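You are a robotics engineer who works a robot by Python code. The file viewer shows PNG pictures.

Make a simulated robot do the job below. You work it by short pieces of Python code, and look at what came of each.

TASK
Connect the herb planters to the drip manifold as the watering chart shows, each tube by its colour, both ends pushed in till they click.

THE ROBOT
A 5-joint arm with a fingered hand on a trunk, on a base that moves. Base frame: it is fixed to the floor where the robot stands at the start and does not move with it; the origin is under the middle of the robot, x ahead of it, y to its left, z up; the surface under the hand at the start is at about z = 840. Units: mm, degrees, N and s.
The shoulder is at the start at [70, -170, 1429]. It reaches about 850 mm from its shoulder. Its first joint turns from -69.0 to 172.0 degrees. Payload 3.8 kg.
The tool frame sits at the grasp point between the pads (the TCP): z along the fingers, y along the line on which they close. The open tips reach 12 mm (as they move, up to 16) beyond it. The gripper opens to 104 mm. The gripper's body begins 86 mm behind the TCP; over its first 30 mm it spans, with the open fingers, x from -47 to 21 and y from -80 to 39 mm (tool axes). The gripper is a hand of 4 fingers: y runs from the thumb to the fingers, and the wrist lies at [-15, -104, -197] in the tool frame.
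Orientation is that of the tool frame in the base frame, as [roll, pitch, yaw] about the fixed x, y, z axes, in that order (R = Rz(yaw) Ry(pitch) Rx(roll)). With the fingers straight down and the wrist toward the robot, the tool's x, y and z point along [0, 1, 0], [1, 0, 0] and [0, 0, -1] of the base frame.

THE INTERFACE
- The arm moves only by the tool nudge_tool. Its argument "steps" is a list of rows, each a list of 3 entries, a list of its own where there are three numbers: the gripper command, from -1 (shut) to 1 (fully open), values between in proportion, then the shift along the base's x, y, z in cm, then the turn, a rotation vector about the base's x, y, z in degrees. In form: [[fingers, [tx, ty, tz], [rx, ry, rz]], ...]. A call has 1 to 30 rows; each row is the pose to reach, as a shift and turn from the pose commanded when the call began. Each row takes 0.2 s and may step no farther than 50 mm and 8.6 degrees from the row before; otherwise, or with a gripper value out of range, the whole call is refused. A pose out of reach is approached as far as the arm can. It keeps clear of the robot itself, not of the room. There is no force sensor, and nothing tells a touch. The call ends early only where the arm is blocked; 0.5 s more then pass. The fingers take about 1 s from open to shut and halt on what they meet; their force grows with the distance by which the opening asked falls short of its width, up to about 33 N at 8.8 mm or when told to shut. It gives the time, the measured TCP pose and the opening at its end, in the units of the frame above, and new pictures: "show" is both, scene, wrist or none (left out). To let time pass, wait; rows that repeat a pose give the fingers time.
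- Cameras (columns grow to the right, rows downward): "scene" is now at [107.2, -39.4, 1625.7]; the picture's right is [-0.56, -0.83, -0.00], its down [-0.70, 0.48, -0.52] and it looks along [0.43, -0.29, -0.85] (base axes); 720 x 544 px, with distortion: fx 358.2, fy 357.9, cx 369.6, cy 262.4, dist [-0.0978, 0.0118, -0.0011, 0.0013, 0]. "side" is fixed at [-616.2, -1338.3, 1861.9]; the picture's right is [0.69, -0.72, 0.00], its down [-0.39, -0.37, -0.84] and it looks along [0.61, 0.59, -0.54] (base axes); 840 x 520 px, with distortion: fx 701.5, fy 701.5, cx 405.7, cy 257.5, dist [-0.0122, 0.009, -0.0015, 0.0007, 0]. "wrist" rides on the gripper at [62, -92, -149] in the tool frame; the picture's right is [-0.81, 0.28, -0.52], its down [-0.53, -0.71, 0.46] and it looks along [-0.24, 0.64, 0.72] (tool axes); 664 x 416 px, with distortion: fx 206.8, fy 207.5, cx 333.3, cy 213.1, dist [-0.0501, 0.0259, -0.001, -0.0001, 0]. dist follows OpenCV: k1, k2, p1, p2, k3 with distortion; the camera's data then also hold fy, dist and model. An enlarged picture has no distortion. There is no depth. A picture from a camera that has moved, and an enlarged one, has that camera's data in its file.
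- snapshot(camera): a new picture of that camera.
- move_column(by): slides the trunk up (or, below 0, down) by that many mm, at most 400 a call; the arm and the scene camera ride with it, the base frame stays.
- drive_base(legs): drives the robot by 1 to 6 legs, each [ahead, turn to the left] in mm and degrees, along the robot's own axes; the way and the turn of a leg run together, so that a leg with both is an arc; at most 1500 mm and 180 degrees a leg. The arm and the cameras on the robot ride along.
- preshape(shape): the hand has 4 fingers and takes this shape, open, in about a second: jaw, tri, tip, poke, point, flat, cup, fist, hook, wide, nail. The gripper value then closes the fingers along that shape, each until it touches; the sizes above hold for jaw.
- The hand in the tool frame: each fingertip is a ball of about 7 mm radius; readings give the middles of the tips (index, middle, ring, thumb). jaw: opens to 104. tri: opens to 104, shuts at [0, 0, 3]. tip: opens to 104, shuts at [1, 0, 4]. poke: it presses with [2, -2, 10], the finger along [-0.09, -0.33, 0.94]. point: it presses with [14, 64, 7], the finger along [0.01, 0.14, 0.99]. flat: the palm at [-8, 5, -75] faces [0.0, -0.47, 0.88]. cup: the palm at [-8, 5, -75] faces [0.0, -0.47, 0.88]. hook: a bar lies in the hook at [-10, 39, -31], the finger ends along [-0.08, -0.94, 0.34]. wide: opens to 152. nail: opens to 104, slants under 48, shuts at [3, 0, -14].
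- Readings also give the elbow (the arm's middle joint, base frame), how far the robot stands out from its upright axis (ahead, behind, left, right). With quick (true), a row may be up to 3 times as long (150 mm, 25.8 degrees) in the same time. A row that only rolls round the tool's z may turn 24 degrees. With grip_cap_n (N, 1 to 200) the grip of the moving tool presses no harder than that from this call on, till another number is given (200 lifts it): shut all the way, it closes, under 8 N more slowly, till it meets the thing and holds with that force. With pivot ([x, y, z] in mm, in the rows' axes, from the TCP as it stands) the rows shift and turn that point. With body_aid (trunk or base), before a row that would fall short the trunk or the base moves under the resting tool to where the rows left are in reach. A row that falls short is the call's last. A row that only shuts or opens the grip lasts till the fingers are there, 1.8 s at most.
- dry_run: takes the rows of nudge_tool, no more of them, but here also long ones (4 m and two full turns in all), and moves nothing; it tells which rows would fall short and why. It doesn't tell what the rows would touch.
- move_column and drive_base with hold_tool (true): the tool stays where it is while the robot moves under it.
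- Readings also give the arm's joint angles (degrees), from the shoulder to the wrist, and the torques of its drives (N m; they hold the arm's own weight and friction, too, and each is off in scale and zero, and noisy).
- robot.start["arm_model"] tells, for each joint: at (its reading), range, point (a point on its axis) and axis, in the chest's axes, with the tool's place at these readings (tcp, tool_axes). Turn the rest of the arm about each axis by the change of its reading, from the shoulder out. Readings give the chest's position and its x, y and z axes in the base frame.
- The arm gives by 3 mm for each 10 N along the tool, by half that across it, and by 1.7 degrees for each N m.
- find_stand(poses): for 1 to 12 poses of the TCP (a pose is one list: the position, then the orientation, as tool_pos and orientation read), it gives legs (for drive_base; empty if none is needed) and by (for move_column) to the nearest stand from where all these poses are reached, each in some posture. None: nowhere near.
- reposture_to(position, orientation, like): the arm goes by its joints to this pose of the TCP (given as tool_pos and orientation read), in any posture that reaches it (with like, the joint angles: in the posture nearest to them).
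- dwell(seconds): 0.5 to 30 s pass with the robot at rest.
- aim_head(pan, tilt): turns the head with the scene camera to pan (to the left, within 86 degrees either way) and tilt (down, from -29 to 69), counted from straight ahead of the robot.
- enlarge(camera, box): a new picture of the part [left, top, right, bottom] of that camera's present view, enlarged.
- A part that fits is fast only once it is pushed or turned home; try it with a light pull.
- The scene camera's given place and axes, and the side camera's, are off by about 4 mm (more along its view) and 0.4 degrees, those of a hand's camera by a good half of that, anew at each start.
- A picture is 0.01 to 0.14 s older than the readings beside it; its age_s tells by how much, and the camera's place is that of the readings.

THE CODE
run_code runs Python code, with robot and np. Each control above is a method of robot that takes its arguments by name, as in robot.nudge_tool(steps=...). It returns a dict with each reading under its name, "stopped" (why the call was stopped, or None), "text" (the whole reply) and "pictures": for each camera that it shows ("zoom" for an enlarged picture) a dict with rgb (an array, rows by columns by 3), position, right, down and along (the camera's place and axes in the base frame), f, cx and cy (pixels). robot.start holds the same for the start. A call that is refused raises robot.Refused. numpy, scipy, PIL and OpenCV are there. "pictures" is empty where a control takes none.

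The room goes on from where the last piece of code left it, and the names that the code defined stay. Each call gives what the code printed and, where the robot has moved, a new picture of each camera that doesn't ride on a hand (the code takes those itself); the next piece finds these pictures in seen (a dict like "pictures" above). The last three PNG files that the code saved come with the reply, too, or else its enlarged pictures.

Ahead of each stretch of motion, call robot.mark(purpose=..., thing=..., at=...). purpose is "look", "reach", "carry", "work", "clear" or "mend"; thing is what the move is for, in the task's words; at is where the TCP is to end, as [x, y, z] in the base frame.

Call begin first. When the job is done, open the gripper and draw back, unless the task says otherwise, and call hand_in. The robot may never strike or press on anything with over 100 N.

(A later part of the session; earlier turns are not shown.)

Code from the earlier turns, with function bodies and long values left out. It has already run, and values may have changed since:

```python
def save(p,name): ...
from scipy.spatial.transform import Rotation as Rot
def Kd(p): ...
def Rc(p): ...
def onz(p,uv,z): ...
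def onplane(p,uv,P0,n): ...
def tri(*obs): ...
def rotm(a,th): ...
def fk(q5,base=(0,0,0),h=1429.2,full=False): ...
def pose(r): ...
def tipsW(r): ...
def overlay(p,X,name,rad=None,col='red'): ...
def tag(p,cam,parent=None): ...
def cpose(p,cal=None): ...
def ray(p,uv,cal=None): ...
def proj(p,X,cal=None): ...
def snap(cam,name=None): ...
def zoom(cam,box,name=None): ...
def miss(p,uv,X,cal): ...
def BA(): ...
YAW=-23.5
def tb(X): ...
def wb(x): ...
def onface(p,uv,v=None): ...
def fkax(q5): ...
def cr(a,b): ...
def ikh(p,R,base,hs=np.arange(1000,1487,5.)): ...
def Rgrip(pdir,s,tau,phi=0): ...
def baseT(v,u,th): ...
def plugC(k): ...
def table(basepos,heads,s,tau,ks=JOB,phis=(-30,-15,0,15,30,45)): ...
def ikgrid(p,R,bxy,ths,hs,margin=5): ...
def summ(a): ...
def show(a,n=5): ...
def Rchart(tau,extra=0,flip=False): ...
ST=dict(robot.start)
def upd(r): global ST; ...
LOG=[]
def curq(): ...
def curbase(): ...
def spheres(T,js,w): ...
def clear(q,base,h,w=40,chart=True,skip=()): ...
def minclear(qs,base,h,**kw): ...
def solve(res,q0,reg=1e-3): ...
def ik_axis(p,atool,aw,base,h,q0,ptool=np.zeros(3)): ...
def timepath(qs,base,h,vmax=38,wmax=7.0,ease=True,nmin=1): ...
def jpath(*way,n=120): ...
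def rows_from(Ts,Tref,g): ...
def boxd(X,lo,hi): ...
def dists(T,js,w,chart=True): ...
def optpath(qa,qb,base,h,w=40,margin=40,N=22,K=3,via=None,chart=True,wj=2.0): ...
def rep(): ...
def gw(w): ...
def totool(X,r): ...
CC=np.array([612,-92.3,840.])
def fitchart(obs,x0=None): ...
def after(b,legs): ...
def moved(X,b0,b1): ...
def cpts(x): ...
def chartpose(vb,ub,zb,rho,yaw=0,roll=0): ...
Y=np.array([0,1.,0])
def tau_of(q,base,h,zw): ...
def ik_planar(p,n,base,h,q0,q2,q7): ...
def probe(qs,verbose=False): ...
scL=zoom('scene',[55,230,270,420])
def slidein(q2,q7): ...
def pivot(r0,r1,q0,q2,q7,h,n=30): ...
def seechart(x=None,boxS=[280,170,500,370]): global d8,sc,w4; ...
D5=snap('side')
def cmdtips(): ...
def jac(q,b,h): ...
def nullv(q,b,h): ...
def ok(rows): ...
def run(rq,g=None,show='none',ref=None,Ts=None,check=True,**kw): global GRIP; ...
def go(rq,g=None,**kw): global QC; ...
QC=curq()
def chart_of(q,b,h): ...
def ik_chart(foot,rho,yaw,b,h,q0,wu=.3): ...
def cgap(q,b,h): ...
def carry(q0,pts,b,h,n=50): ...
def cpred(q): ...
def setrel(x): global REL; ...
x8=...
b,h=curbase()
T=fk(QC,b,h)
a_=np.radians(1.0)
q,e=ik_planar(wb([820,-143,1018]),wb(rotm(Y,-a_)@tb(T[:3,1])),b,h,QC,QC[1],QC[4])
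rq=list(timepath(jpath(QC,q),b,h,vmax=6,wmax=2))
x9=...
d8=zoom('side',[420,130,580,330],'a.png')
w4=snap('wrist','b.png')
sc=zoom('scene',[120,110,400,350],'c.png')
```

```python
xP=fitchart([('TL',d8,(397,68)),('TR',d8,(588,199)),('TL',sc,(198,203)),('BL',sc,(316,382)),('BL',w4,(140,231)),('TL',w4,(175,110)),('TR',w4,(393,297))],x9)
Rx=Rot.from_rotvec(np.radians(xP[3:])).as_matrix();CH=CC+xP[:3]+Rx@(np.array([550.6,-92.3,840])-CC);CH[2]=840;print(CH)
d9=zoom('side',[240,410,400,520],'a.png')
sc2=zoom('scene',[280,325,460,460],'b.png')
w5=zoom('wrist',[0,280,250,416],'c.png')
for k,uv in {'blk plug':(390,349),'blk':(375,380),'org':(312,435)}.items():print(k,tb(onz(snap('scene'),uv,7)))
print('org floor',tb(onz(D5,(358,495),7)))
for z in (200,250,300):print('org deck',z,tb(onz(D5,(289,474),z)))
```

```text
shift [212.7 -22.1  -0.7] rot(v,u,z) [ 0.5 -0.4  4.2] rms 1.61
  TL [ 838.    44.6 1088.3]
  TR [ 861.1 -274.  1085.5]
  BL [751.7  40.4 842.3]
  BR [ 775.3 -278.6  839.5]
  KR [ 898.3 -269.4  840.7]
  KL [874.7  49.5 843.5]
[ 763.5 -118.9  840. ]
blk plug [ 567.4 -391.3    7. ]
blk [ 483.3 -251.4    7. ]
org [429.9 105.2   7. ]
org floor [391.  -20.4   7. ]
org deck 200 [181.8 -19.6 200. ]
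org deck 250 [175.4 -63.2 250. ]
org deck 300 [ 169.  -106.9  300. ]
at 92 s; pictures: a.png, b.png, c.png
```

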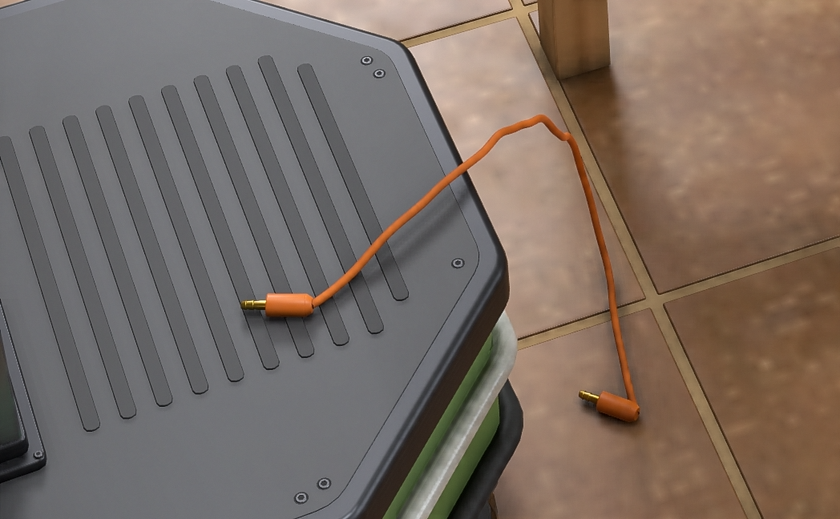

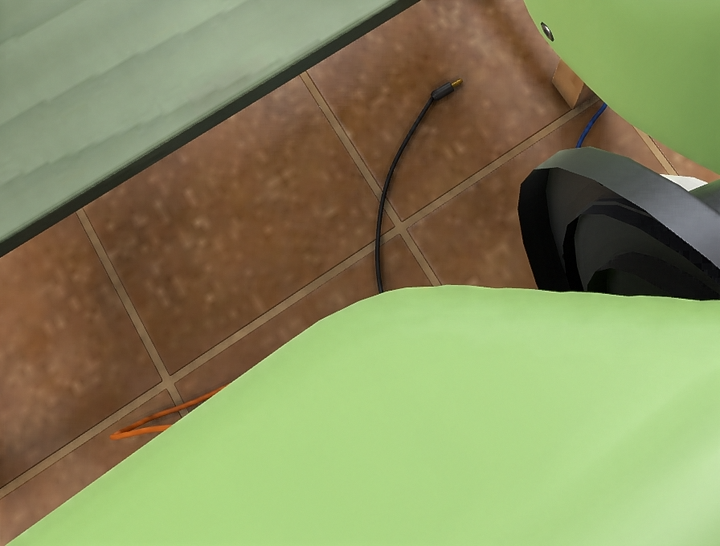

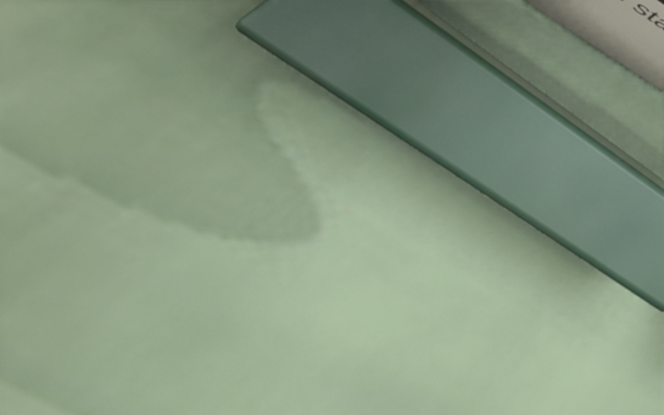

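```python
robot.mark(purpose='mend',thing='fallen tubes',at=wb([600,-149,1136]).round().tolist())
r=upd(robot.drive_base(legs=[[-220,0]]));rep()
d9=zoom('side',[170,400,400,520],'a.png')
sc2=zoom('scene',[250,270,490,430],'b.png')
w5=snap('wrist','c.png')
```

```text
t 94.0 tcp(tab) [ 601.5 -149.  1134.6] w 97.7 q [ 67.4   0.9  26.2 -66.1 -11.1] base(tab) [-150.2    3.3] th 1.61 h 1465.6 | fk err [ 1.1 -0.2  3.5] [-0.1 -0.2  0.1]
at 95 s; pictures: scene, side, a.png, b.png, c.png
```

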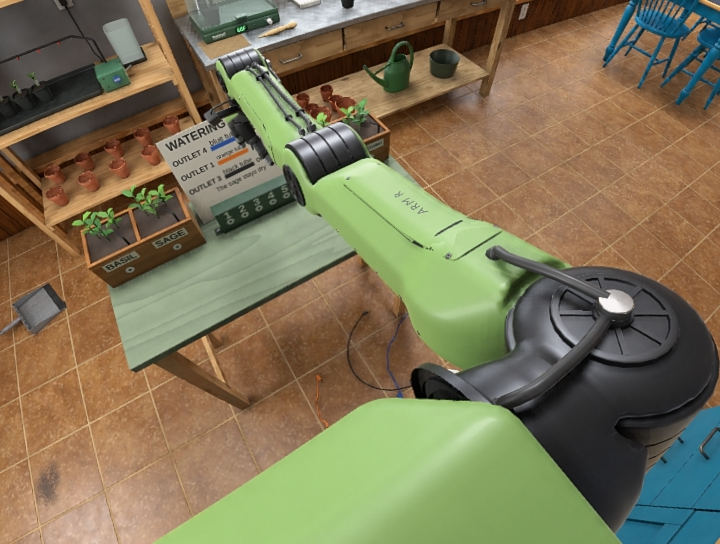

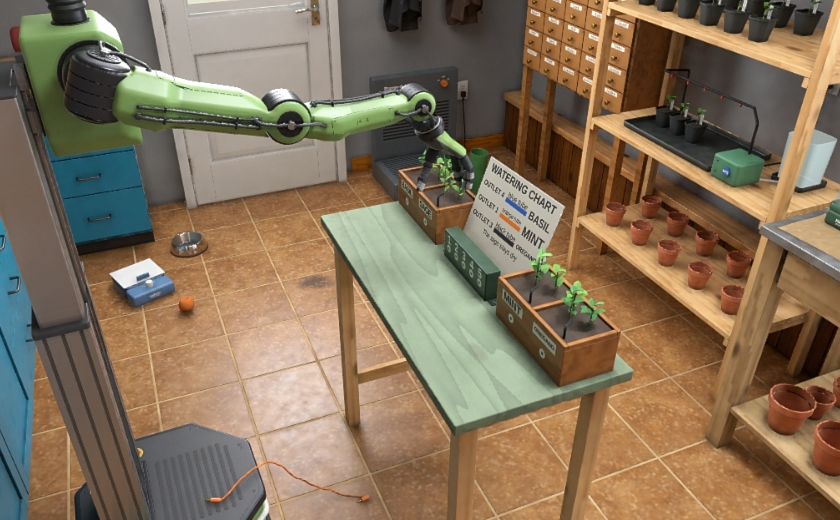

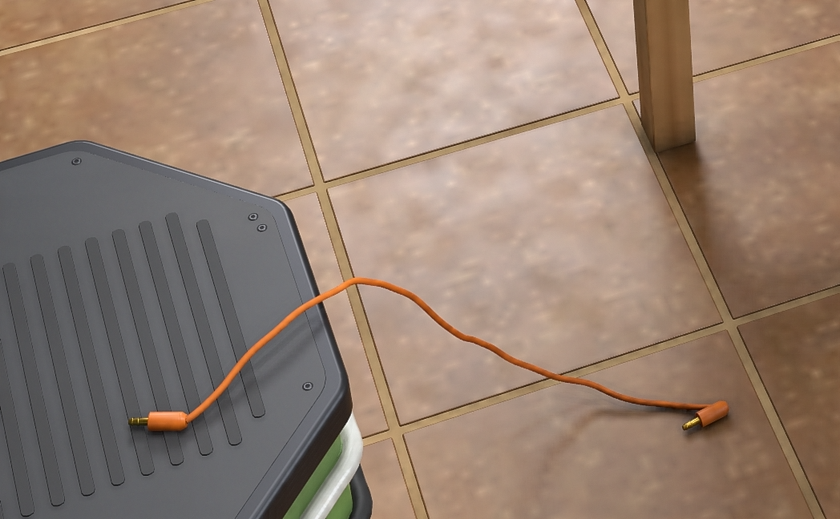

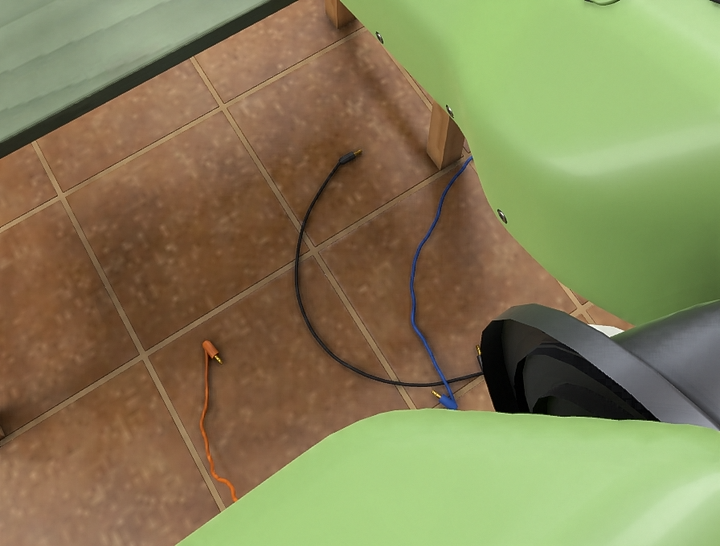

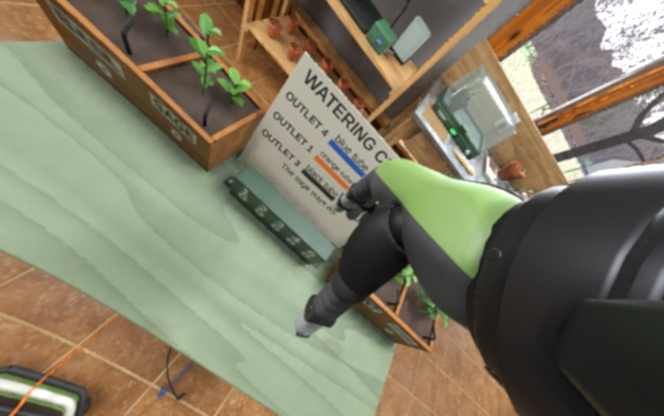

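```python
Sx=snap('scene')
f1=zoom('scene',[295,355,345,405],'a.png');f2=zoom('scene',[375,360,425,410],'b.png');f3=zoom('side',[335,475,395,515],'c.png')
for k,uv in {'org rear':(207,344),'org tip':(221,362),'blk far tip':(361,152),'blk far rear':(339,163),'blk near tip':(478,347),'blk near rear':(484,372),'blu near tip':(433,392),'blu near rear':(456,408),'leg':(445,168),'blk mid':(298,280),'blu mid':(414,290)}.items():print(k,tb(onz(sc2,uv,7)))
print('blue far',tb(onz(sc,(0,0),7))*0)
```

```text
org rear [419.3 -45.7   7. ]
org tip [383.4 -51.    7. ]
blk far tip [ 562.2 -424.1    7. ]
blk far rear [ 565.4 -381.2    7. ]
blk near tip [ 186.4 -399.6    7. ]
blk near rear [ 150.9 -385.1    7. ]
blu near tip [ 169.2 -302.     7. ]
blu near rear [ 131.3 -318.1    7. ]
leg [ 459.4 -529.     7. ]
blk mid [ 429.2 -217.5    7. ]
blu mid [ 314.5 -366.     7. ]
blue far [0. 0. 0.]
at 99 s; pictures: a.png, b.png, c.png
```

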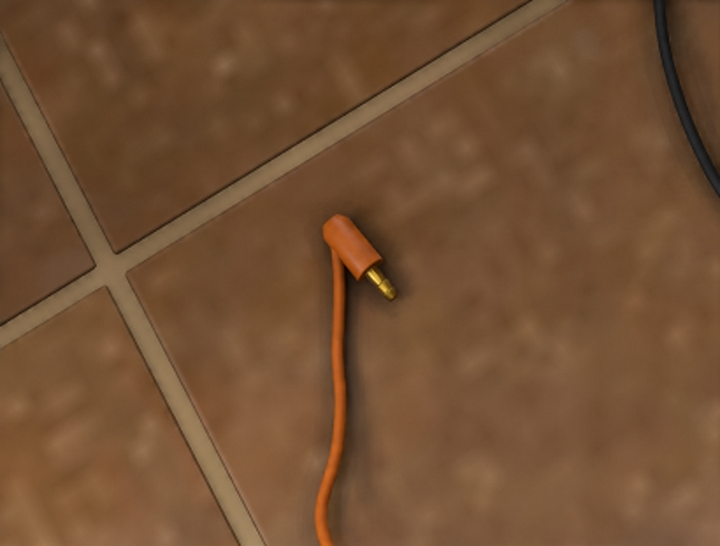

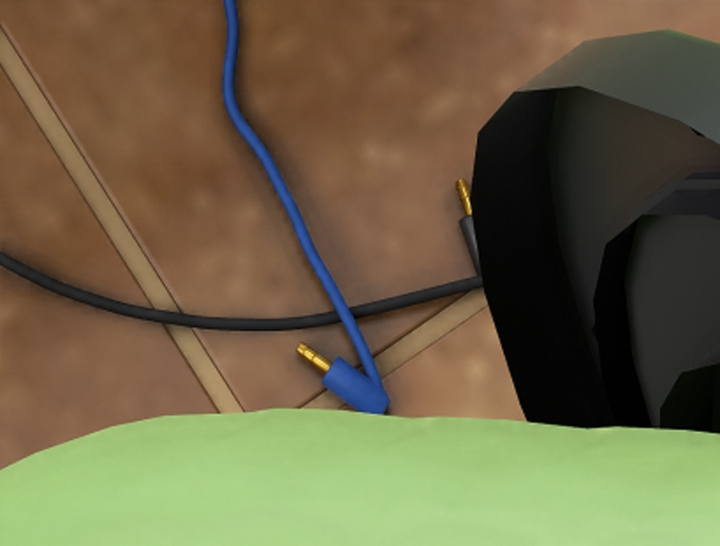

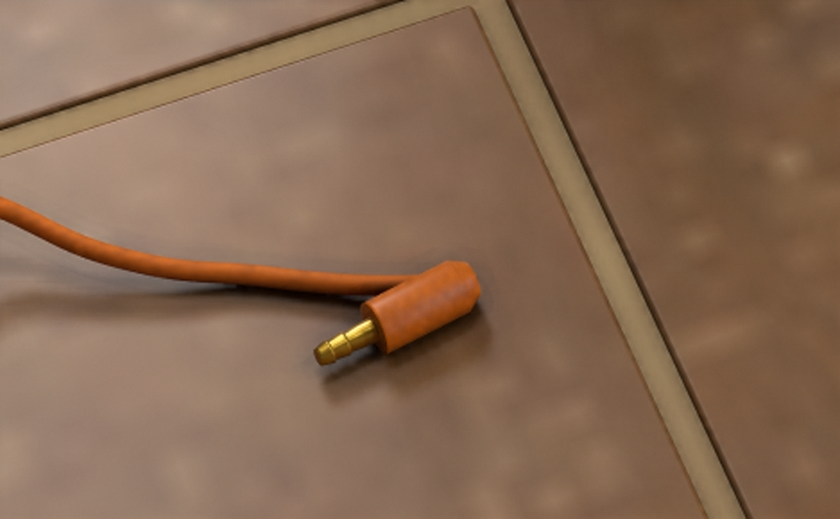

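```python
print('dia',np.linalg.norm(onz(f1,(357,278),7.5)-onz(f1,(381,260),7.5)),'tip',tb(onz(f1,(393,298),7.5)),'front',tb(onz(f1,(369,268),7.5)),'rear',tb(onz(f1,(332,218),7.5)))
print(tb(tri((f1,(393,298)),(f3,(317,356)))[0]),tb(tri((f1,(332,218)),(f3,(474,279)))[0]),tri((f1,(393,298)),(f3,(317,356)))[1])
print(np.linalg.norm(onz(scL,(372,372),847)-onz(scL,(379,388),847)))
HF=np.arange(560,860,20.);TH2=np.arange(-90,91,2.)
def hd(a): return wb([np.cos(np.radians(a)),np.sin(np.radians(a)),0])
b,h=curbase()
for ang in (188,220,250,280,320):
    print('== plug dir',ang)
    for s,tau in ((1,0),(1,15),(1,28),(-1,40)):
        print(' ',s,tau,show(ikgrid(wb([405,-50,10]),Rgrip(hd(ang),s,tau),b,TH2,HF)))
```

```text
dia 12.425096610052096 tip [380.1 -51.5   7.5] front [396.8 -48.8   7.5] rear [424.2 -45.4   7.5]
[377.8 -51.5  13.6] [421.3 -45.4  14.6] [0.7, 0.7]
14.356145520717083
== plug dir 188
  1 0  | out (82,568:-60,55,55,46,41) (86,575:-59,50,49,50,40) (90,582:-57,46,42,54,40)
  1 15 -
  1 28 -
  -1 40 -
== plug dir 220
  1 0 -
  1 15 -
  1 28 -
  -1 40  | out (60,560:5,34,60,-109,79) (64,602:7,33,47,-98,82) (68,640:12,32,26,-84,83)
== plug dir 250
  1 0 -
  1 15 -
  1 28 -
  -1 40  | out (68,560:-17,39,82,-99,75) (76,640:-16,35,60,-82,80) (86,700:-7,31,24,-59,84)
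== plug dir 280
  1 0 -
  1 15 -
  1 28 -
  -1 40  | out (84,560:-51,48,94,-78,90) (86,565:-52,47,93,-77,91) (90,579:-53,44,89,-74,93)
== plug dir 320
  1 0  | flat (37,580:29,17,43,-107,153) (38,597:30,17,36,-102,154) (39,620:34,18,23,-93,154)
  1 15 -
  1 28 -
  -1 40  | flat (-9,640:15,-17,42,-8,-76) (-9,660:20,-16,29,0,-74) (-10,663:23,-17,22,3,-74)
at 99 s; pictures: none, as the robot has not moved
```

```python
TH2=np.arange(-130,131,3.);HF=np.arange(560,900,25.)
VS=[-200,-120,-40,40,120];US=np.arange(-500,401,100)
def fmap(c,ang,opts):
    print('== plug',c,'dir',ang,opts)
    for v in VS[::-1]:
        row=''
        for u in US[::-1]:
            bb=wb([v,u,0]);row+=''.join('#' if len(ikgrid(wb(c),Rgrip(hd(ang),s,tau),bb,TH2,HF)) else '.' for s,tau in opts)+' '
        print('%5d'%v,row)
    print('     ',' '.join('%-*d'%(len(opts),u) for u in US[::-1]))
opts=((1,0),(1,15),(1,28),(-1,20),(-1,40))
fmap([408,-48,10],188,opts)
fmap([420,-60,10],260,opts)
fmap([565,-393,10],266,opts)
fmap([163,-390,10],-22,opts)
fmap([143,-313,10],23,opts)
fmap([135,-305,10],75,opts)
```

```text
== plug [408, -48, 10] dir 188 ((1, 0), (1, 15), (1, 28), (-1, 20), (-1, 40))
  120 ...## ...## ...## ##.## ##### ##### ###.. ###.. ###.. ###.. 
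   40 ...## ...## ...## #..## ##.## ##### ####. ####. ###.. ###.. 
  -40 ...## ...## ...## #..## ##.## ####. ####. ####. ##... ##... 
 -120 ...#. ...#. ...## #..## #..#. ##.#. ##.#. ##... #.... #.... 
 -200 ..... ..... ...#. ...#. ...#. #..#. #.... ..... ..... ..... 
      400   300   200   100   0     -100  -200  -300  -400  -500 
== plug [420, -60, 10] dir 260 ((1, 0), (1, 15), (1, 28), (-1, 20), (-1, 40))
  120 #..#. ..#.. .##.. ..... ##..# ###.# .#### ...## ...## ...## 
   40 ...#. ..#.. .##.. .##.# ##..# ##### ...## ...## ...## ...## 
  -40 ...#. ..#.. ..#.# ..#.# ...## ...## ...## ...## ...## ...#. 
 -120 ...#. ...## ...## ...## ...## ...## ...## ...## ...## ...#. 
 -200 ...## ...## ...## ...## ...## ...## ...## ...## ...#. ..... 
      400   300   200   100   0     -100  -200  -300  -400  -500 
== plug [565, -393, 10] dir 266 ((1, 0), (1, 15), (1, 28), (-1, 20), (-1, 40))
  120 ..... ..... ...#. ...#. ...#. ..#.. .##.# ..#.# ##.## ...## 
   40 ..... ..... ..... ...#. ...#. ..... ....# ...## ...## ...## 
  -40 ..... ..... ..... ..... ...## ...## ...## ...## ...## ...## 
 -120 ..... ..... ..... ..... ....# ...## ...## ...## ...## ...## 
 -200 ..... ..... ..... ..... ..... ..... ...#. ...#. ...#. ...#. 
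      400   300   200   100   0     -100  -200  -300  -400  -500 
== plug [163, -390, 10] dir -22 ((1, 0), (1, 15), (1, 28), (-1, 20), (-1, 40))
  120 ..... ###.. #.... #...# ...## ..### #.#.. ##### ##### ####. 
   40 ..... ##... ##... #..## #..## .#.## .#### .#### .#### ##### 
  -40 ..... ###.. ##... ##.## ##.## ##### ##### ..### ...## ...#. 
 -120 ..... ###.. ###.. ##.## ##.## #.### #.### #.### .#### .###. 
 -200 ..... .##.. ###.. ##### ##### ##### #.### #.### #.### ..### 
      400   300   200   100   0     -100  -200  -300  -400  -500 
== plug [143, -313, 10] dir 23 ((1, 0), (1, 15), (1, 28), (-1, 20), (-1, 40))
  120 ##... ###.. ###.. ####. ####. ##### ##### ##### #..## ...## 
   40 ##... ###.. ###.. .##.. .##.. .#### .#### #.### ...## ...## 
  -40 ##... ###.. .##.. .##.. .##.# ..#.# ..##. ...#. ...## .#.## 
 -120 ..... ###.. ###.. ..#.. ..#.# ..### ...## ...## ##.## #.##. 
 -200 ..... ###.. ###.. #.#.. #...# #..## #..## ##.## #.### #.### 
      400   300   200   100   0     -100  -200  -300  -400  -500 
== plug [135, -305, 10] dir 75 ((1, 0), (1, 15), (1, 28), (-1, 20), (-1, 40))
  120 ..... #.... ####. ####. ####. ###.. ##### ###.# ....# ....# 
   40 ..... ##... ####. ####. ##### ##### ##### ###.# ....# ..... 
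  -40 ..... ##... ###.. ###.. ###.. .#### ###.# .##.# ..... ....# 
 -120 ..... #.... ###.. ###.. ####. ####. .##.. .##.. ....# ....# 
 -200 ..... #.... ###.. ###.. ###.. .##.. .##.. ..#.# ....# #...# 
      400   300   200   100   0     -100  -200  -300  -400  -500
at 99 s; pictures: none, as the robot has not moved
```

```python
b,h=curbase();TH2=np.arange(-130,131,2.);HF=np.arange(560,900,20.)
for nm,c,ang in (('blk',[163,-390,10],-22),('blk',[163,-390,10],-10),('blu',[143,-313,10],23),('blu',[135,-305,10],50),('blu',[135,-305,10],75)):
    print('==',nm,ang)
    for s,tau in ((1,0),(1,10),(1,20),(1,28)):
        print(' ',s,tau,show(ikgrid(wb(c),Rgrip(hd(ang),s,tau),b,TH2,HF)))
```

```text
== blk -22
  1 0  | out (8,560:-16,31,99,-103,123) (18,676:-16,27,72,-80,132) (28,762:-6,24,32,-53,136)
  1 10  | out (13,560:-27,35,104,-95,140) (26,668:-29,30,78,-74,150) (42,771:-16,23,26,-40,157)
  1 20  | out (24,560:-43,40,106,-86,165)
  1 28  | flat (80,655:-58,14,61,-46,-149) (83,680:-52,11,47,-39,-148) (86,701:-44,9,30,-30,-148)
== blk -10
  1 0  | out (10,560:-23,34,103,-96,120) (23,680:-25,30,74,-72,131) (38,773:-13,24,26,-41,137)
  1 10  | out (16,560:-36,39,107,-86,139) (36,667:-41,32,79,-64,155) (56,760:-27,21,25,-30,164)
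  1 20 -
  1 28 -
== blu 23
  1 0 -
  1 10 -
  1 20 -
  1 28  | flat (-49,600:-11,-17,86,-31,17) (-45,660:-7,-12,71,-19,24) (-46,746:9,-9,25,9,28)
== blu 50
  1 0 -
  1 10  | flat (-26,560:-13,0,104,-53,17) (-40,571:-12,-12,100,-51,-3) (-46,587:-10,-16,93,-48,-10)
  1 20  | flat (-5,640:-29,19,91,-22,57) (-4,720:-19,14,66,-6,52) (-2,789:-3,12,25,17,49) | out (-5,560:-35,26,111,-36,64) (-5,580:-34,24,106,-33,62) (-5,620:-30,20,96,-26,58)
  1 28  | flat (1,700:-25,19,68,1,66) (2,720:-22,18,60,5,65) (4,760:-14,16,39,18,64) | out (-3,560:-39,30,107,-24,75) (-1,620:-34,25,93,-14,70) (0,680:-28,20,75,-3,67)
== blu 75
  1 0  | flat (0,680:-26,18,84,-23,28) (0,740:-18,14,64,-11,24) (1,800:-4,12,29,9,21) | out (0,660:-28,20,90,-27,30) (0,620:-32,23,100,-33,34) (1,560:-38,31,114,-42,42)
  1 10  | flat (17,780:-17,19,35,16,47) (18,787:-14,19,29,20,47) | out (6,560:-46,41,110,-28,63) (10,660:-37,28,86,-13,54) (16,766:-21,20,45,10,47)
  1 20  | out (7,560:-49,45,105,-13,75) (16,660:-41,31,78,2,67) (26,761:-21,21,27,32,62)
  1 28  | out (8,560:-50,46,99,-1,81) (18,646:-43,33,75,13,75) (28,730:-27,24,32,38,72)
at 99 s; pictures: none, as the robot has not moved
```

```python
PIN=np.array([1.,0,3.5])
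def ik_pick(c,pd,b,h,q0,roll=0.):
    def res(q):
        T=fk(q,b,h);y=T[:3,1];return np.r_[T[:3,3]+T[:3,:3]@PIN-c,150*(y[2]-np.sin(np.radians(roll))),200*(y@pd)]
    return solve(res,np.array(q0,float))
def tauq(q,b,h,pd): return np.degrees(np.arcsin(fk(q,b,h)[:3,2]@pd))
b,h=curbase();cB=wb([163,-390,7.5]);pB=hd(-22)
for th in (12,16,20):
  for hh in (580,620,660):
    b2=(b[0],b[1],th+YAW);q,e=ik_pick(cB,pB,b2,hh,[-28,32,90,-84,145]);q2,e2=ik_pick(cB+[0,0,60],pB,b2,hh,q)
    print(th,hh,q,e.round(2),'tau',tauq(q,b2,hh,pB).round(1),'| hover',q2,e2.round(2),tauq(q2,b2,hh,pB).round(1))
```

```text
12 580 [-22.5  32.6  98.7 -96.  133.1] 0.0 tau 5.0 | hover [-30.6  38.8 113.9 -99.8 144.2] 0.0 14.2
12 620 [-15.9  29.1  86.1 -93.4 125.6] 0.0 tau -2.1 | hover [-25.4  34.5 104.2 -97.3 136.7] 0.0 8.2
12 660 [ -6.   26.1  67.7 -90.8 115.8] 0.0 tau -12.2 | hover [-19.4  30.8  92.8 -94.7 129.4] 0.0 1.6
16 580 [-29.7  35.  101.2 -91.4 144. ] 0.0 tau 10.8 | hover [-37.7  41.9 115.2 -96.  155.2] 0.0 18.6
16 620 [-23.8  31.3  90.2 -88.1 137.1] 0.0 tau 5.3 | hover [-32.5  37.1 106.1 -93.  147.6] 0.0 13.4
16 660 [-16.8  28.2  76.8 -84.4 130.1] 0.0 tau -0.7 | hover [-26.9  33.1  95.9 -89.8 140.5] 0.0 8.1
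20 580 [-35.8  37.  102.3 -88.  153.3] 0.0 tau 14.7 | hover [-44.1  44.4 115.7 -93.1 165.1] 0.0 21.8
20 620 [-29.9  33.   92.  -84.3 146.5] 0.0 tau 10.0 | hover [-38.6  39.2 107.  -89.7 157. ] 0.0 17.1
20 660 [-23.4  29.7  79.9 -80.2 139.9] 0.0 tau 5.1 | hover [-32.9  34.9  97.3 -86.2 149.8] 0.0 12.4
at 99 s; pictures: none, as the robot has not moved
```

```python
robot.mark(purpose='mend',thing='black tube plug on the floor',at=cB.round().tolist())
r=upd(robot.preshape(shape='tip'));GRIP=1.;print(ST['fingertips'],ST['width'])
b,h=curbase();b2=(b[0],b[1],20+YAW)
qg,e=ik_pick(cB,pB,b2,610,[-28,32,90,-84,145]);print(qg,e,tauq(qg,b2,610,pB))
way=optpath(QC,qg,b,h,w=60,margin=50);print(minclear(way,b,h,w=60))
for q in way[::15]:print(q,tb(fk(q,b,h)[:3,3]))
rq=timepath(way,b,h,vmax=44,wmax=8);print(len(rq),probe(rq))
```

```text
[[0.3, 59.1, 1.1], [-9.2, -2.8, -43.3], [-24.6, -6.9, -51.8], [-0.7, -60.1, 2.0]] 92.5
[-31.   34.   94.3 -85.2 148. ] 4.194825144729291e-06 11.375218332097681
{'table': (128, 7), 'plR': (170, 7), 'plL': (256, 7), 'man': (173, 7), 'plantsR': (138, 11), 'plantsL': (231, 7), 'chart': (200, 11)}
[ 67.5   0.9  26.1 -66.1 -10.9] [ 599.6 -147.8 1137.4]
[ 54.    5.3  45.3 -77.3   5.6] [ 548.8 -194.5 1088.6]
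[ 40.5   9.9  62.4 -85.5  22.9] [ 486.2 -238.6 1045.6]
[ 27.   14.9  76.4 -89.9  41.5] [ 417.8 -281.4 1005.7]
[ 13.7  20.2  86.9 -91.7  61.7] [ 344.  -323.4  969.3]
[  0.8  25.2  93.8 -92.3  83.1] [ 265.4 -363.5  937.5]
[-11.2  29.4  97.  -91.5 105.1] [ 184.6 -400.7  908.9]
[-21.8  32.3  96.6 -89.  127.3] [ 102.4 -436.   882.8]
21 ok
at 102 s; pictures: scene, side
```

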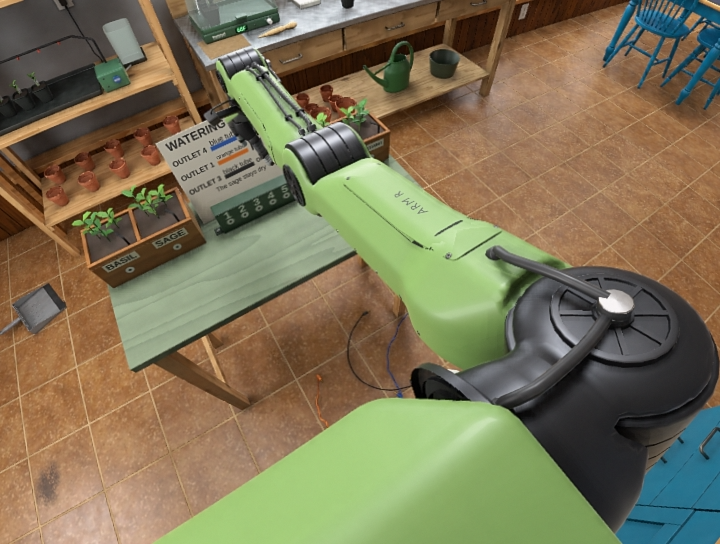

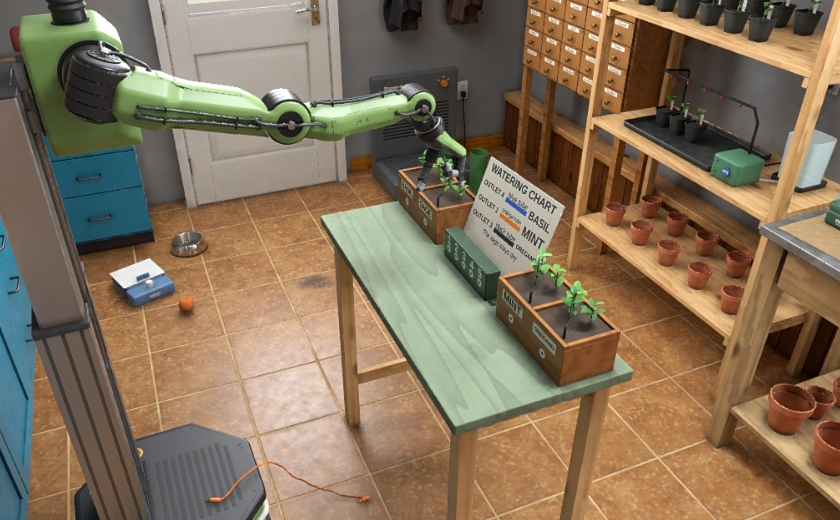

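```python
r=go(rq,np.linspace(1,gw(40),len(rq)));print(ST['fingertips'])
r=upd(robot.drive_base(legs=[[0,18.4]]));rep()
sc2=zoom('scene',[280,240,560,440],'a.png');w5=snap('wrist','b.png');d9=zoom('side',[170,400,400,520],'c.png')
```

```text
t 108.5 tcp(tab) [  21.2 -469.8  863.2] w 41.2 q [-30.8  34.   93.8 -85.  147.9] base(tab) [-153.6    3.7] th 1.63 h 1464.1 | fk err [-0.4 -0.3  0.4] [ 0.  -0.1 -0. ]
  q-QC [ 0.2 -0.  -0.5  0.2 -0.1] lag(tab) [-0.5 -1.5 -1.2]
[[-0.8, 27.0, 3.2], [-9.1, -3.6, -46.6], [-24.8, -6.3, -55.0], [-0.1, -28.3, 3.1]]
t 110.0 tcp(tab) [ 161.6 -391.4  863.1] w 41.2 q [-30.9  34.   93.8 -84.7 147.6] base(tab) [-154.4    3.2] th 20.03 h 1464.2 | fk err [-0.7  0.7  0.1] [ 0.1 -0.1  0.1]
at 110 s; pictures: scene, side, a.png, b.png, c.png
```

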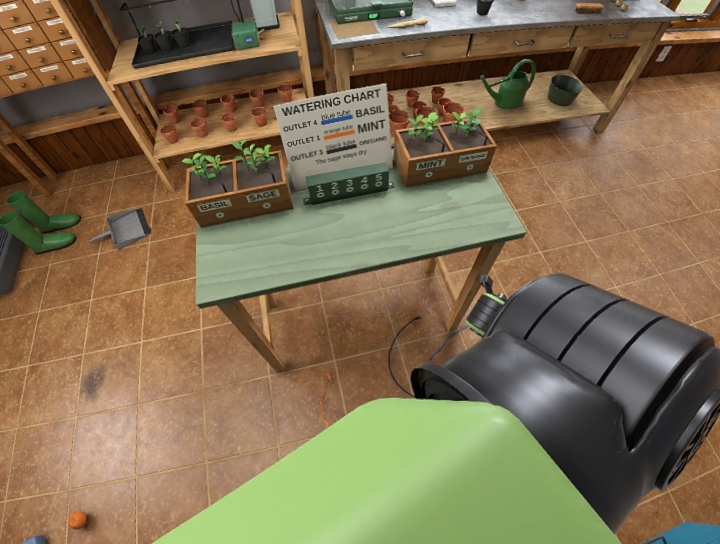

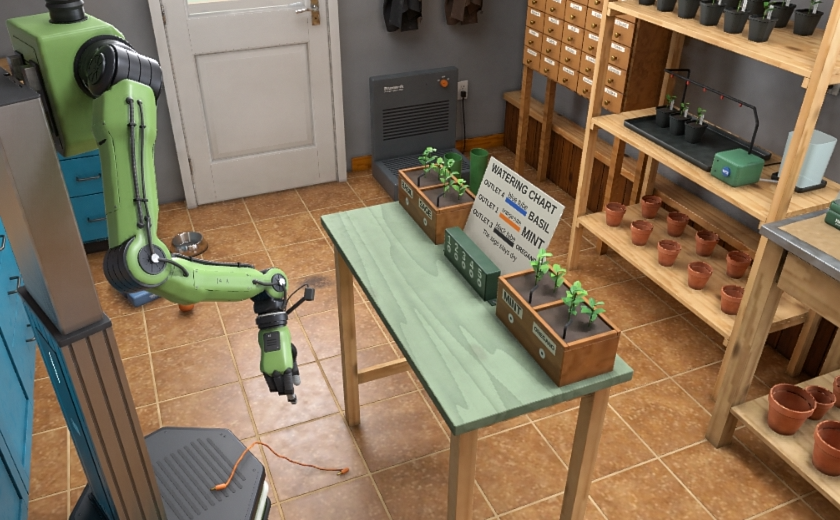

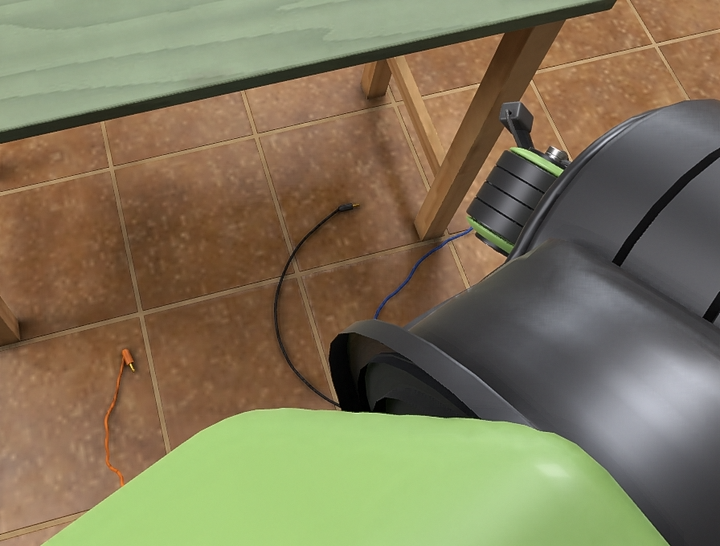

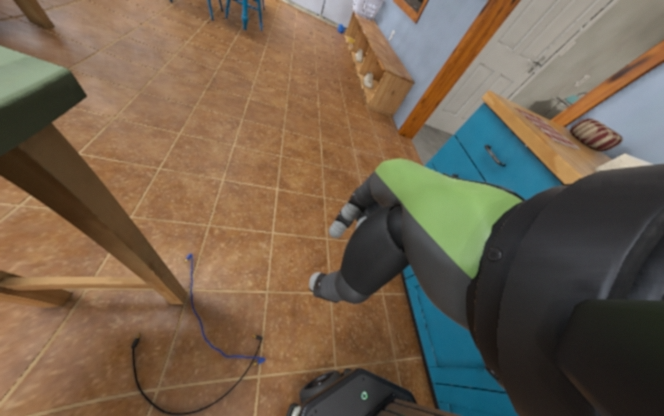

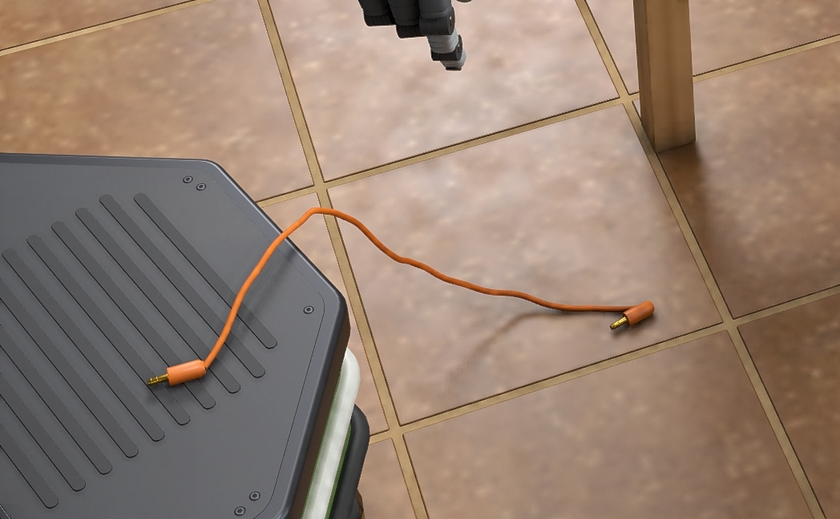

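```python
wa=zoom('wrist',[160,230,300,390])
r=upd(robot.move_column(by=-400));rep()
wb1=zoom('wrist',[170,270,340,416],'a.png')
print(tb(onz(wb1,(332,208),7)))
```

```text
t 115.2 tcp(tab) [ 161.4 -390.2  463.7] w 41.2 q [-31.   34.1  94.1 -84.9 147.7] base(tab) [-152.5    3.1] th 19.99 h 1065.4 | fk err [ 0.6 -1.5  1.9] [-0.  -0.1  0. ]
[ 196.8 -348.1    7. ]
at 115 s; pictures: scene, side, a.png
```

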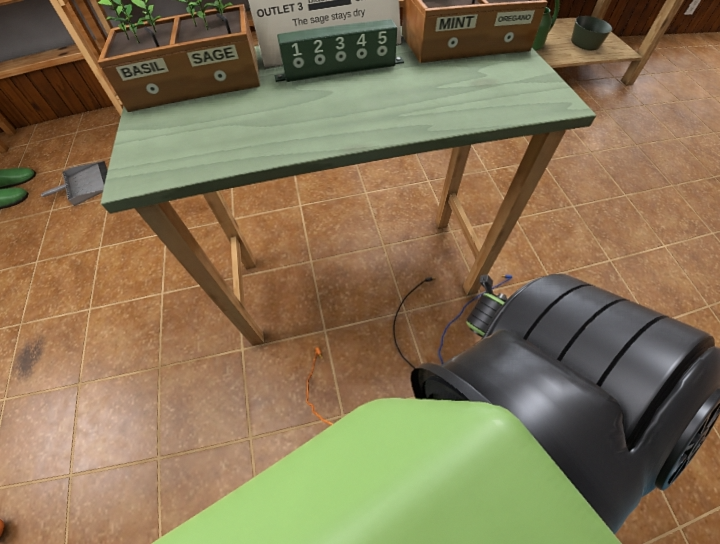

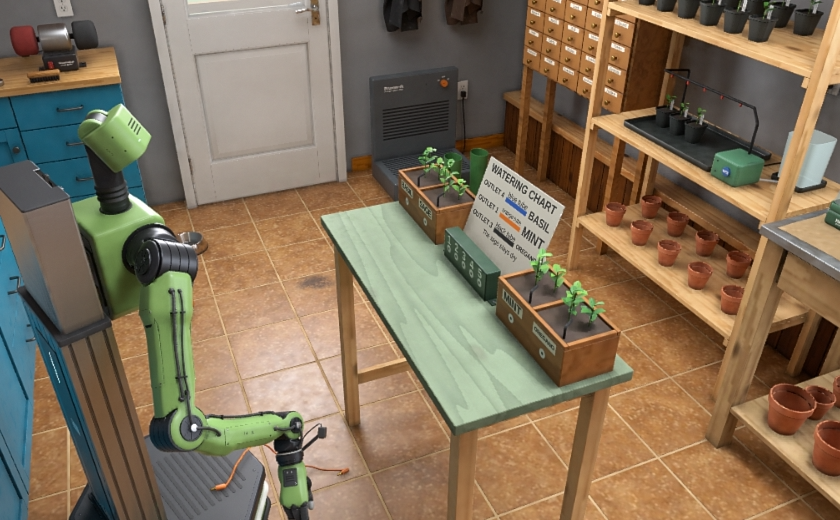

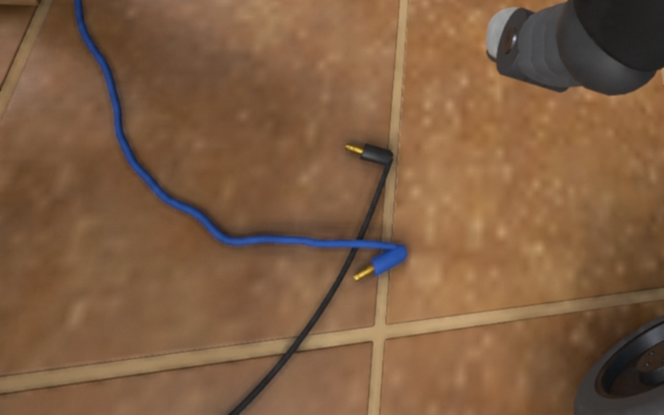

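```python
print(tb(onz(wb1,(346,146),7)),tb(onz(wb1,(392,159),7)),'blue',tb(onz(wb1,(355,278),7)),tb(onz(wb1,(406,250),7)))
r=upd(robot.move_column(by=-400));rep()
def zoomat(cam,X,half,name=None,marks=None,rad=None):
    p=snap(cam);u,v=proj(p,X);H,W=p['rgb'].shape[:2]
    hx=half;hy=half*H/W
    u=np.clip(u,hx,W-hx);v=np.clip(v,hy,H-hy)
    z=zoom(cam,[u-hx,v-hy,u+hx,v+hy])
    if name:
        if marks is None:save(z,name)
        else:overlay(z,marks,name,rad)
    return z
wb2=zoomat('wrist',cB,60,'a.png');w5=snap('wrist','b.png')
```

```text
[ 191.2 -395.5    7. ] [ 149.3 -383.5    7. ] blue [ 172.2 -297.7    7. ] [ 131.8 -313.4    7. ]
t 120.3 tcp(tab) [ 161.2 -391.5   63.4] w 41.2 q [-31.   34.1  93.9 -84.7 147.7] base(tab) [-153.6    4.4] th 19.99 h 665.0 | fk err [0.4 0.8 1.1] [-0.  -0.1  0. ]
at 120 s; pictures: scene, side, a.png, b.png
```

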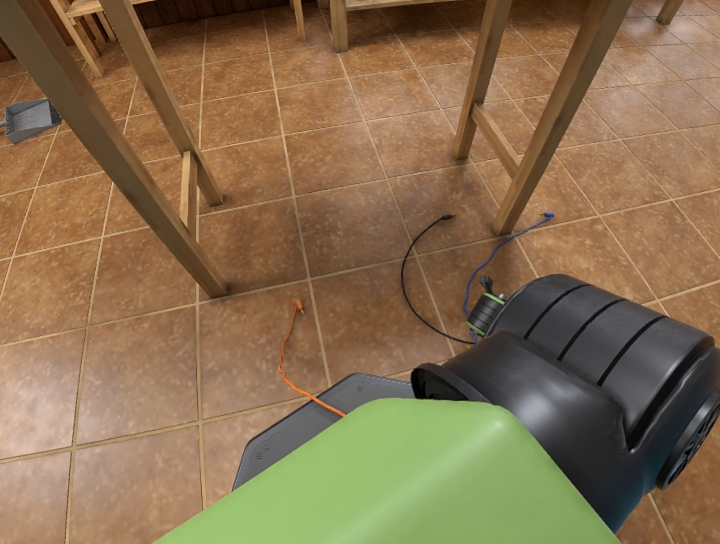

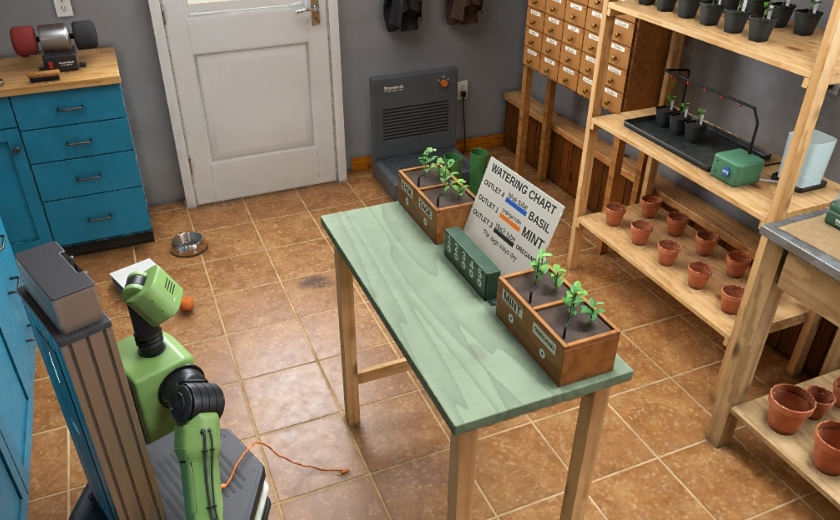

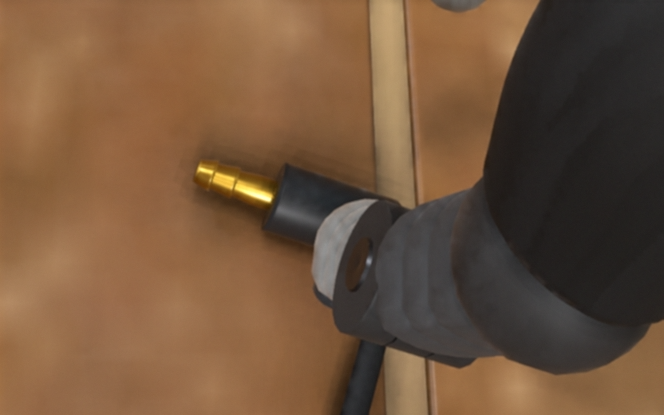

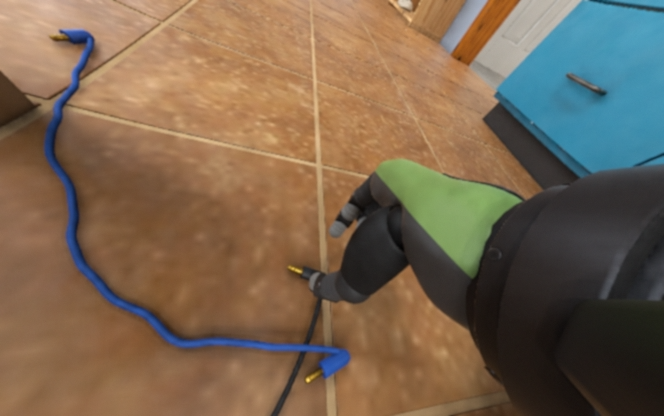

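```python
t_=onz(wb2,(198,174),7);f_=onz(wb2,(274.5,196.5),7)
print(tb(t_),tb(f_),np.linalg.norm(t_-f_),'tri',tb(tri((wb2,(198,174)),(wb1,(346,146)))[0]))
o,v1=ray(wb2,(286,164));o,v2=ray(wb2,(263,229));print('dia',np.arccos(v1@v2)*np.linalg.norm(f_-o))
o,v1=ray(wb2,(240,171));o,v2=ray(wb2,(232,199));print('barb dia',np.arccos(v1@v2)*np.linalg.norm(f_-o))
d_=t_-f_;print(np.degrees(np.arctan2(tb(d_)[1],tb(d_)[0])))
d2=onz(wb1,(346,146),7)-onz(wb1,(392,159),7);print(np.degrees(np.arctan2(tb(d2)[1],tb(d2)[0])))
b,h=curbase();print(tb(fk(QC,b,h)[:3,3]),tb(pose(ST)[:3,3]))
fO=zoom('scene',[260,280,340,360],'a.png');fB=zoom('scene',[520,195,570,235],'b.png')
```

```text
[ 189.6 -394.8    7. ] [ 174.6 -391.1    7. ] 15.448414466907659 tri [ 190.4 -395.2    6.8]
dia 12.79650964126722
barb dia 5.3993736776488355
-13.793961197117264
-16.077325435239928
[ 161.3 -388.9   65.7] [ 161.2 -391.5   63.4]
at 120 s; pictures: a.png, b.png
```

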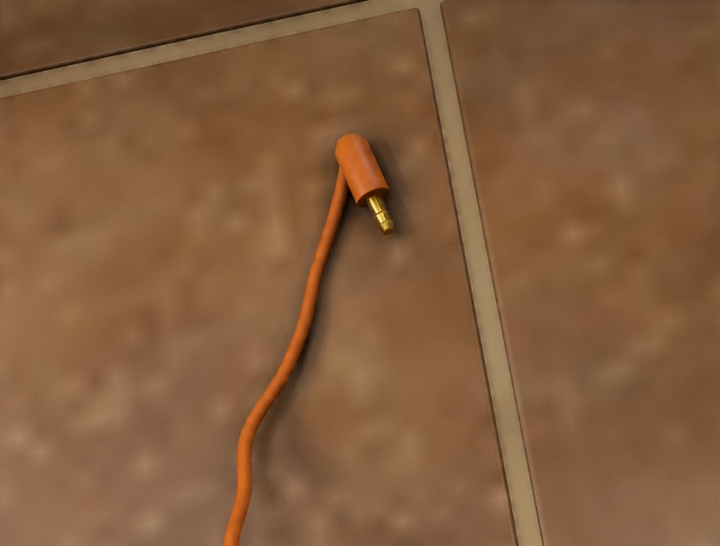

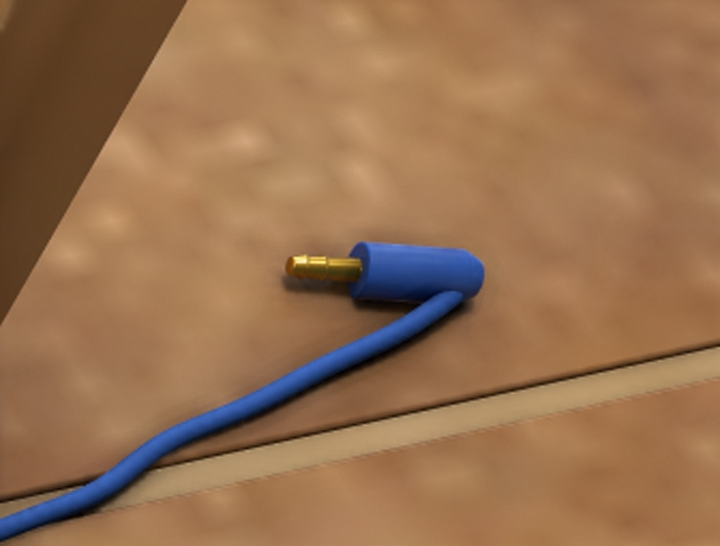

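```python
PIN=np.array([0,0,3.3])
pB=hd(-15);cB=wb([190,-395,6.3])-pB*31.5
b,h=curbase();hf=h-55
qg,e=ik_pick(cB,pB,b,hf,QC);print(qg,e,tauq(qg,b,hf,pB),tb(cB))
robot.mark(purpose='mend',thing='black tube plug on the floor',at=cB.round().tolist())
r=go([(QC+qg)/2,qg],[gw(37),gw(34)])
r=upd(robot.move_column(by=-55));rep();print(ST['fingertips'],tb(tipsW(ST))[[0,3]],ST['joint torques'])
wb2=zoomat('wrist',cB,60,'a.png',np.r_[tipsW(ST)[[0,3]],[cB,cB+pB*31.5]],7)
```

```text
[-32.2  34.6  95.  -83.2 141.2] 3.2436478580524787e-06 7.929574953046432 [ 159.6 -386.8    6.3]
t 121.1 tcp(tab) [ 159.9 -389.6   61.5] w 29.4 q [-32.   34.6  94.5 -82.8 140.8] base(tab) [-153.6    4.4] th 19.99 h 665.1 | fk err [0.2 1.7 1.7] [0.2 0.  0. ]
  q-QC [ 0.2 -0.  -0.5  0.4 -0.4] lag(tab) [ 0.3 -1.2 -1.5]
t 122.3 tcp(tab) [ 160.3 -387.8   11.4] w 34.6 q [-32.   34.6  94.9 -83.2 140.8] base(tab) [-153.8    3.6] th 19.98 h 611.6 | fk err [-0.5  0.6 -0.3] [0.1 0.1 0. ]
[[0.1, 25.0, 4.3], [-9.3, -3.6, -47.2], [-24.9, -6.5, -55.4], [-0.9, -23.8, 2.5]] [[ 154.6 -412.2    7.2]
 [ 165.9 -364.7    8.8]] [-1.34, 4.56, -0.12, 0.96, 0.09, 0.5, -0.17]
at 122 s; pictures: scene, side, a.png
```

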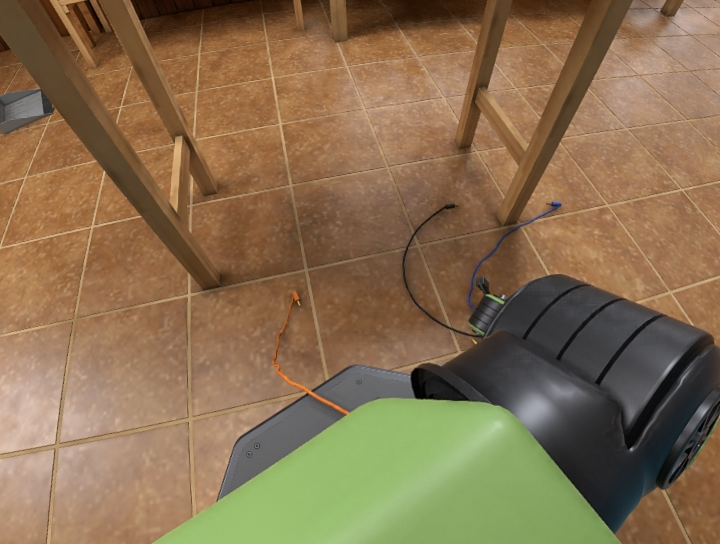

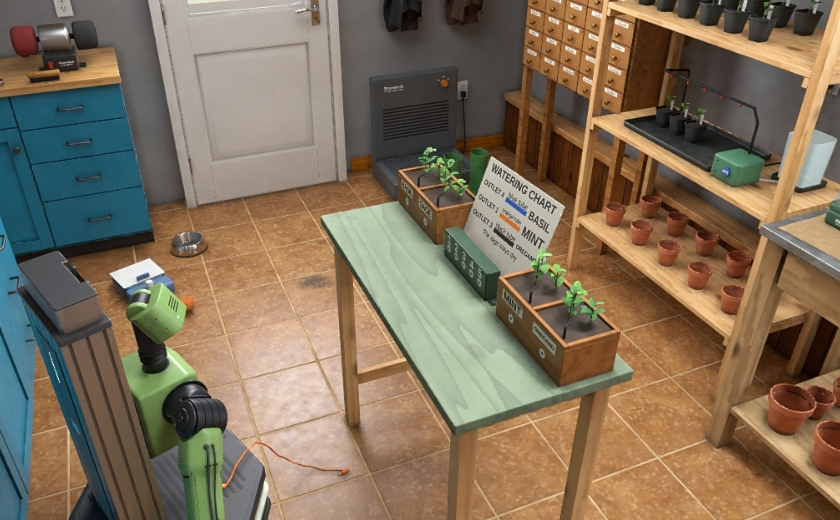

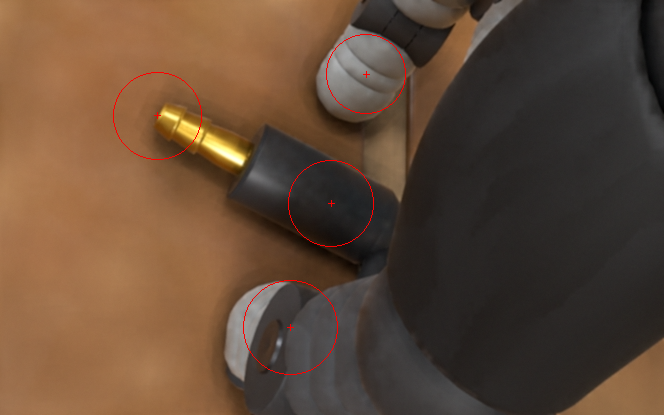

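```python
print([l['joint torques'] for l in LOG[-3:]])
b,h=curbase();T=fk(QC,b,h)
q,e=ik_pick(T[:3,3]+T[:3,:3]@PIN+[0,0,-1.2],pB,b,h,QC)
r=go([q,q],[gw(26),-1],grip_cap_n=25);print(ST['fingertips'],ST['width'],ST['joint torques'])
wg0=zoom('wrist',[270,210,390,290],'a.png')
r=upd(robot.move_column(by=60));rep();print(ST['fingertips'],ST['width'])
wg1=zoom('wrist',[270,210,390,290],'b.png');w5=snap('wrist','c.png')
```

```text
[[-0.37, 9.97, 0.08, 1.88, 0.09, -0.37, 0.0], [-1.06, 10.11, -0.21, 2.07, 0.06, -0.41, 0.13], [-1.34, 4.56, -0.12, 0.96, 0.09, 0.5, -0.17]]
t 123.2 tcp(tab) [ 162.6 -379.5   11.3] w 22.9 q [-31.7  34.   95.2 -82.8 140.4] base(tab) [-154.     3.8] th 20.03 h 611.5 | fk err [-0.6  0.4 -2.2] [ 0.3  0.  -0. ]
  q-QC [ 0.3 -0.5  0.5  0.3 -0.5] lag(tab) [ 2.9  7.8 -0.8]
[[4.9, 3.9, -0.4], [-8.6, -3.7, -53.3], [-24.7, -7.6, -60.0], [-1.0, -15.7, 0.8]] 22.9 [-4.79, 6.52, -0.1, -2.77, 0.08, -1.02, -0.24]
t 124.7 tcp(tab) [ 158.9 -389.3   64.9] w 0.1 q [-32.   34.6  94.6 -82.9 140.6] base(tab) [-152.5    5.1] th 19.98 h 667.4 | fk err [2.5 1.6 0.9] [ 0.1  0.  -0. ]
[[0.9, 8.0, 4.0], [-8.2, -3.3, -47.0], [-25.4, -7.8, -55.0], [0.5, -5.5, 3.7]] 0.1
at 125 s; pictures: scene, side, a.png, b.png, c.png
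```

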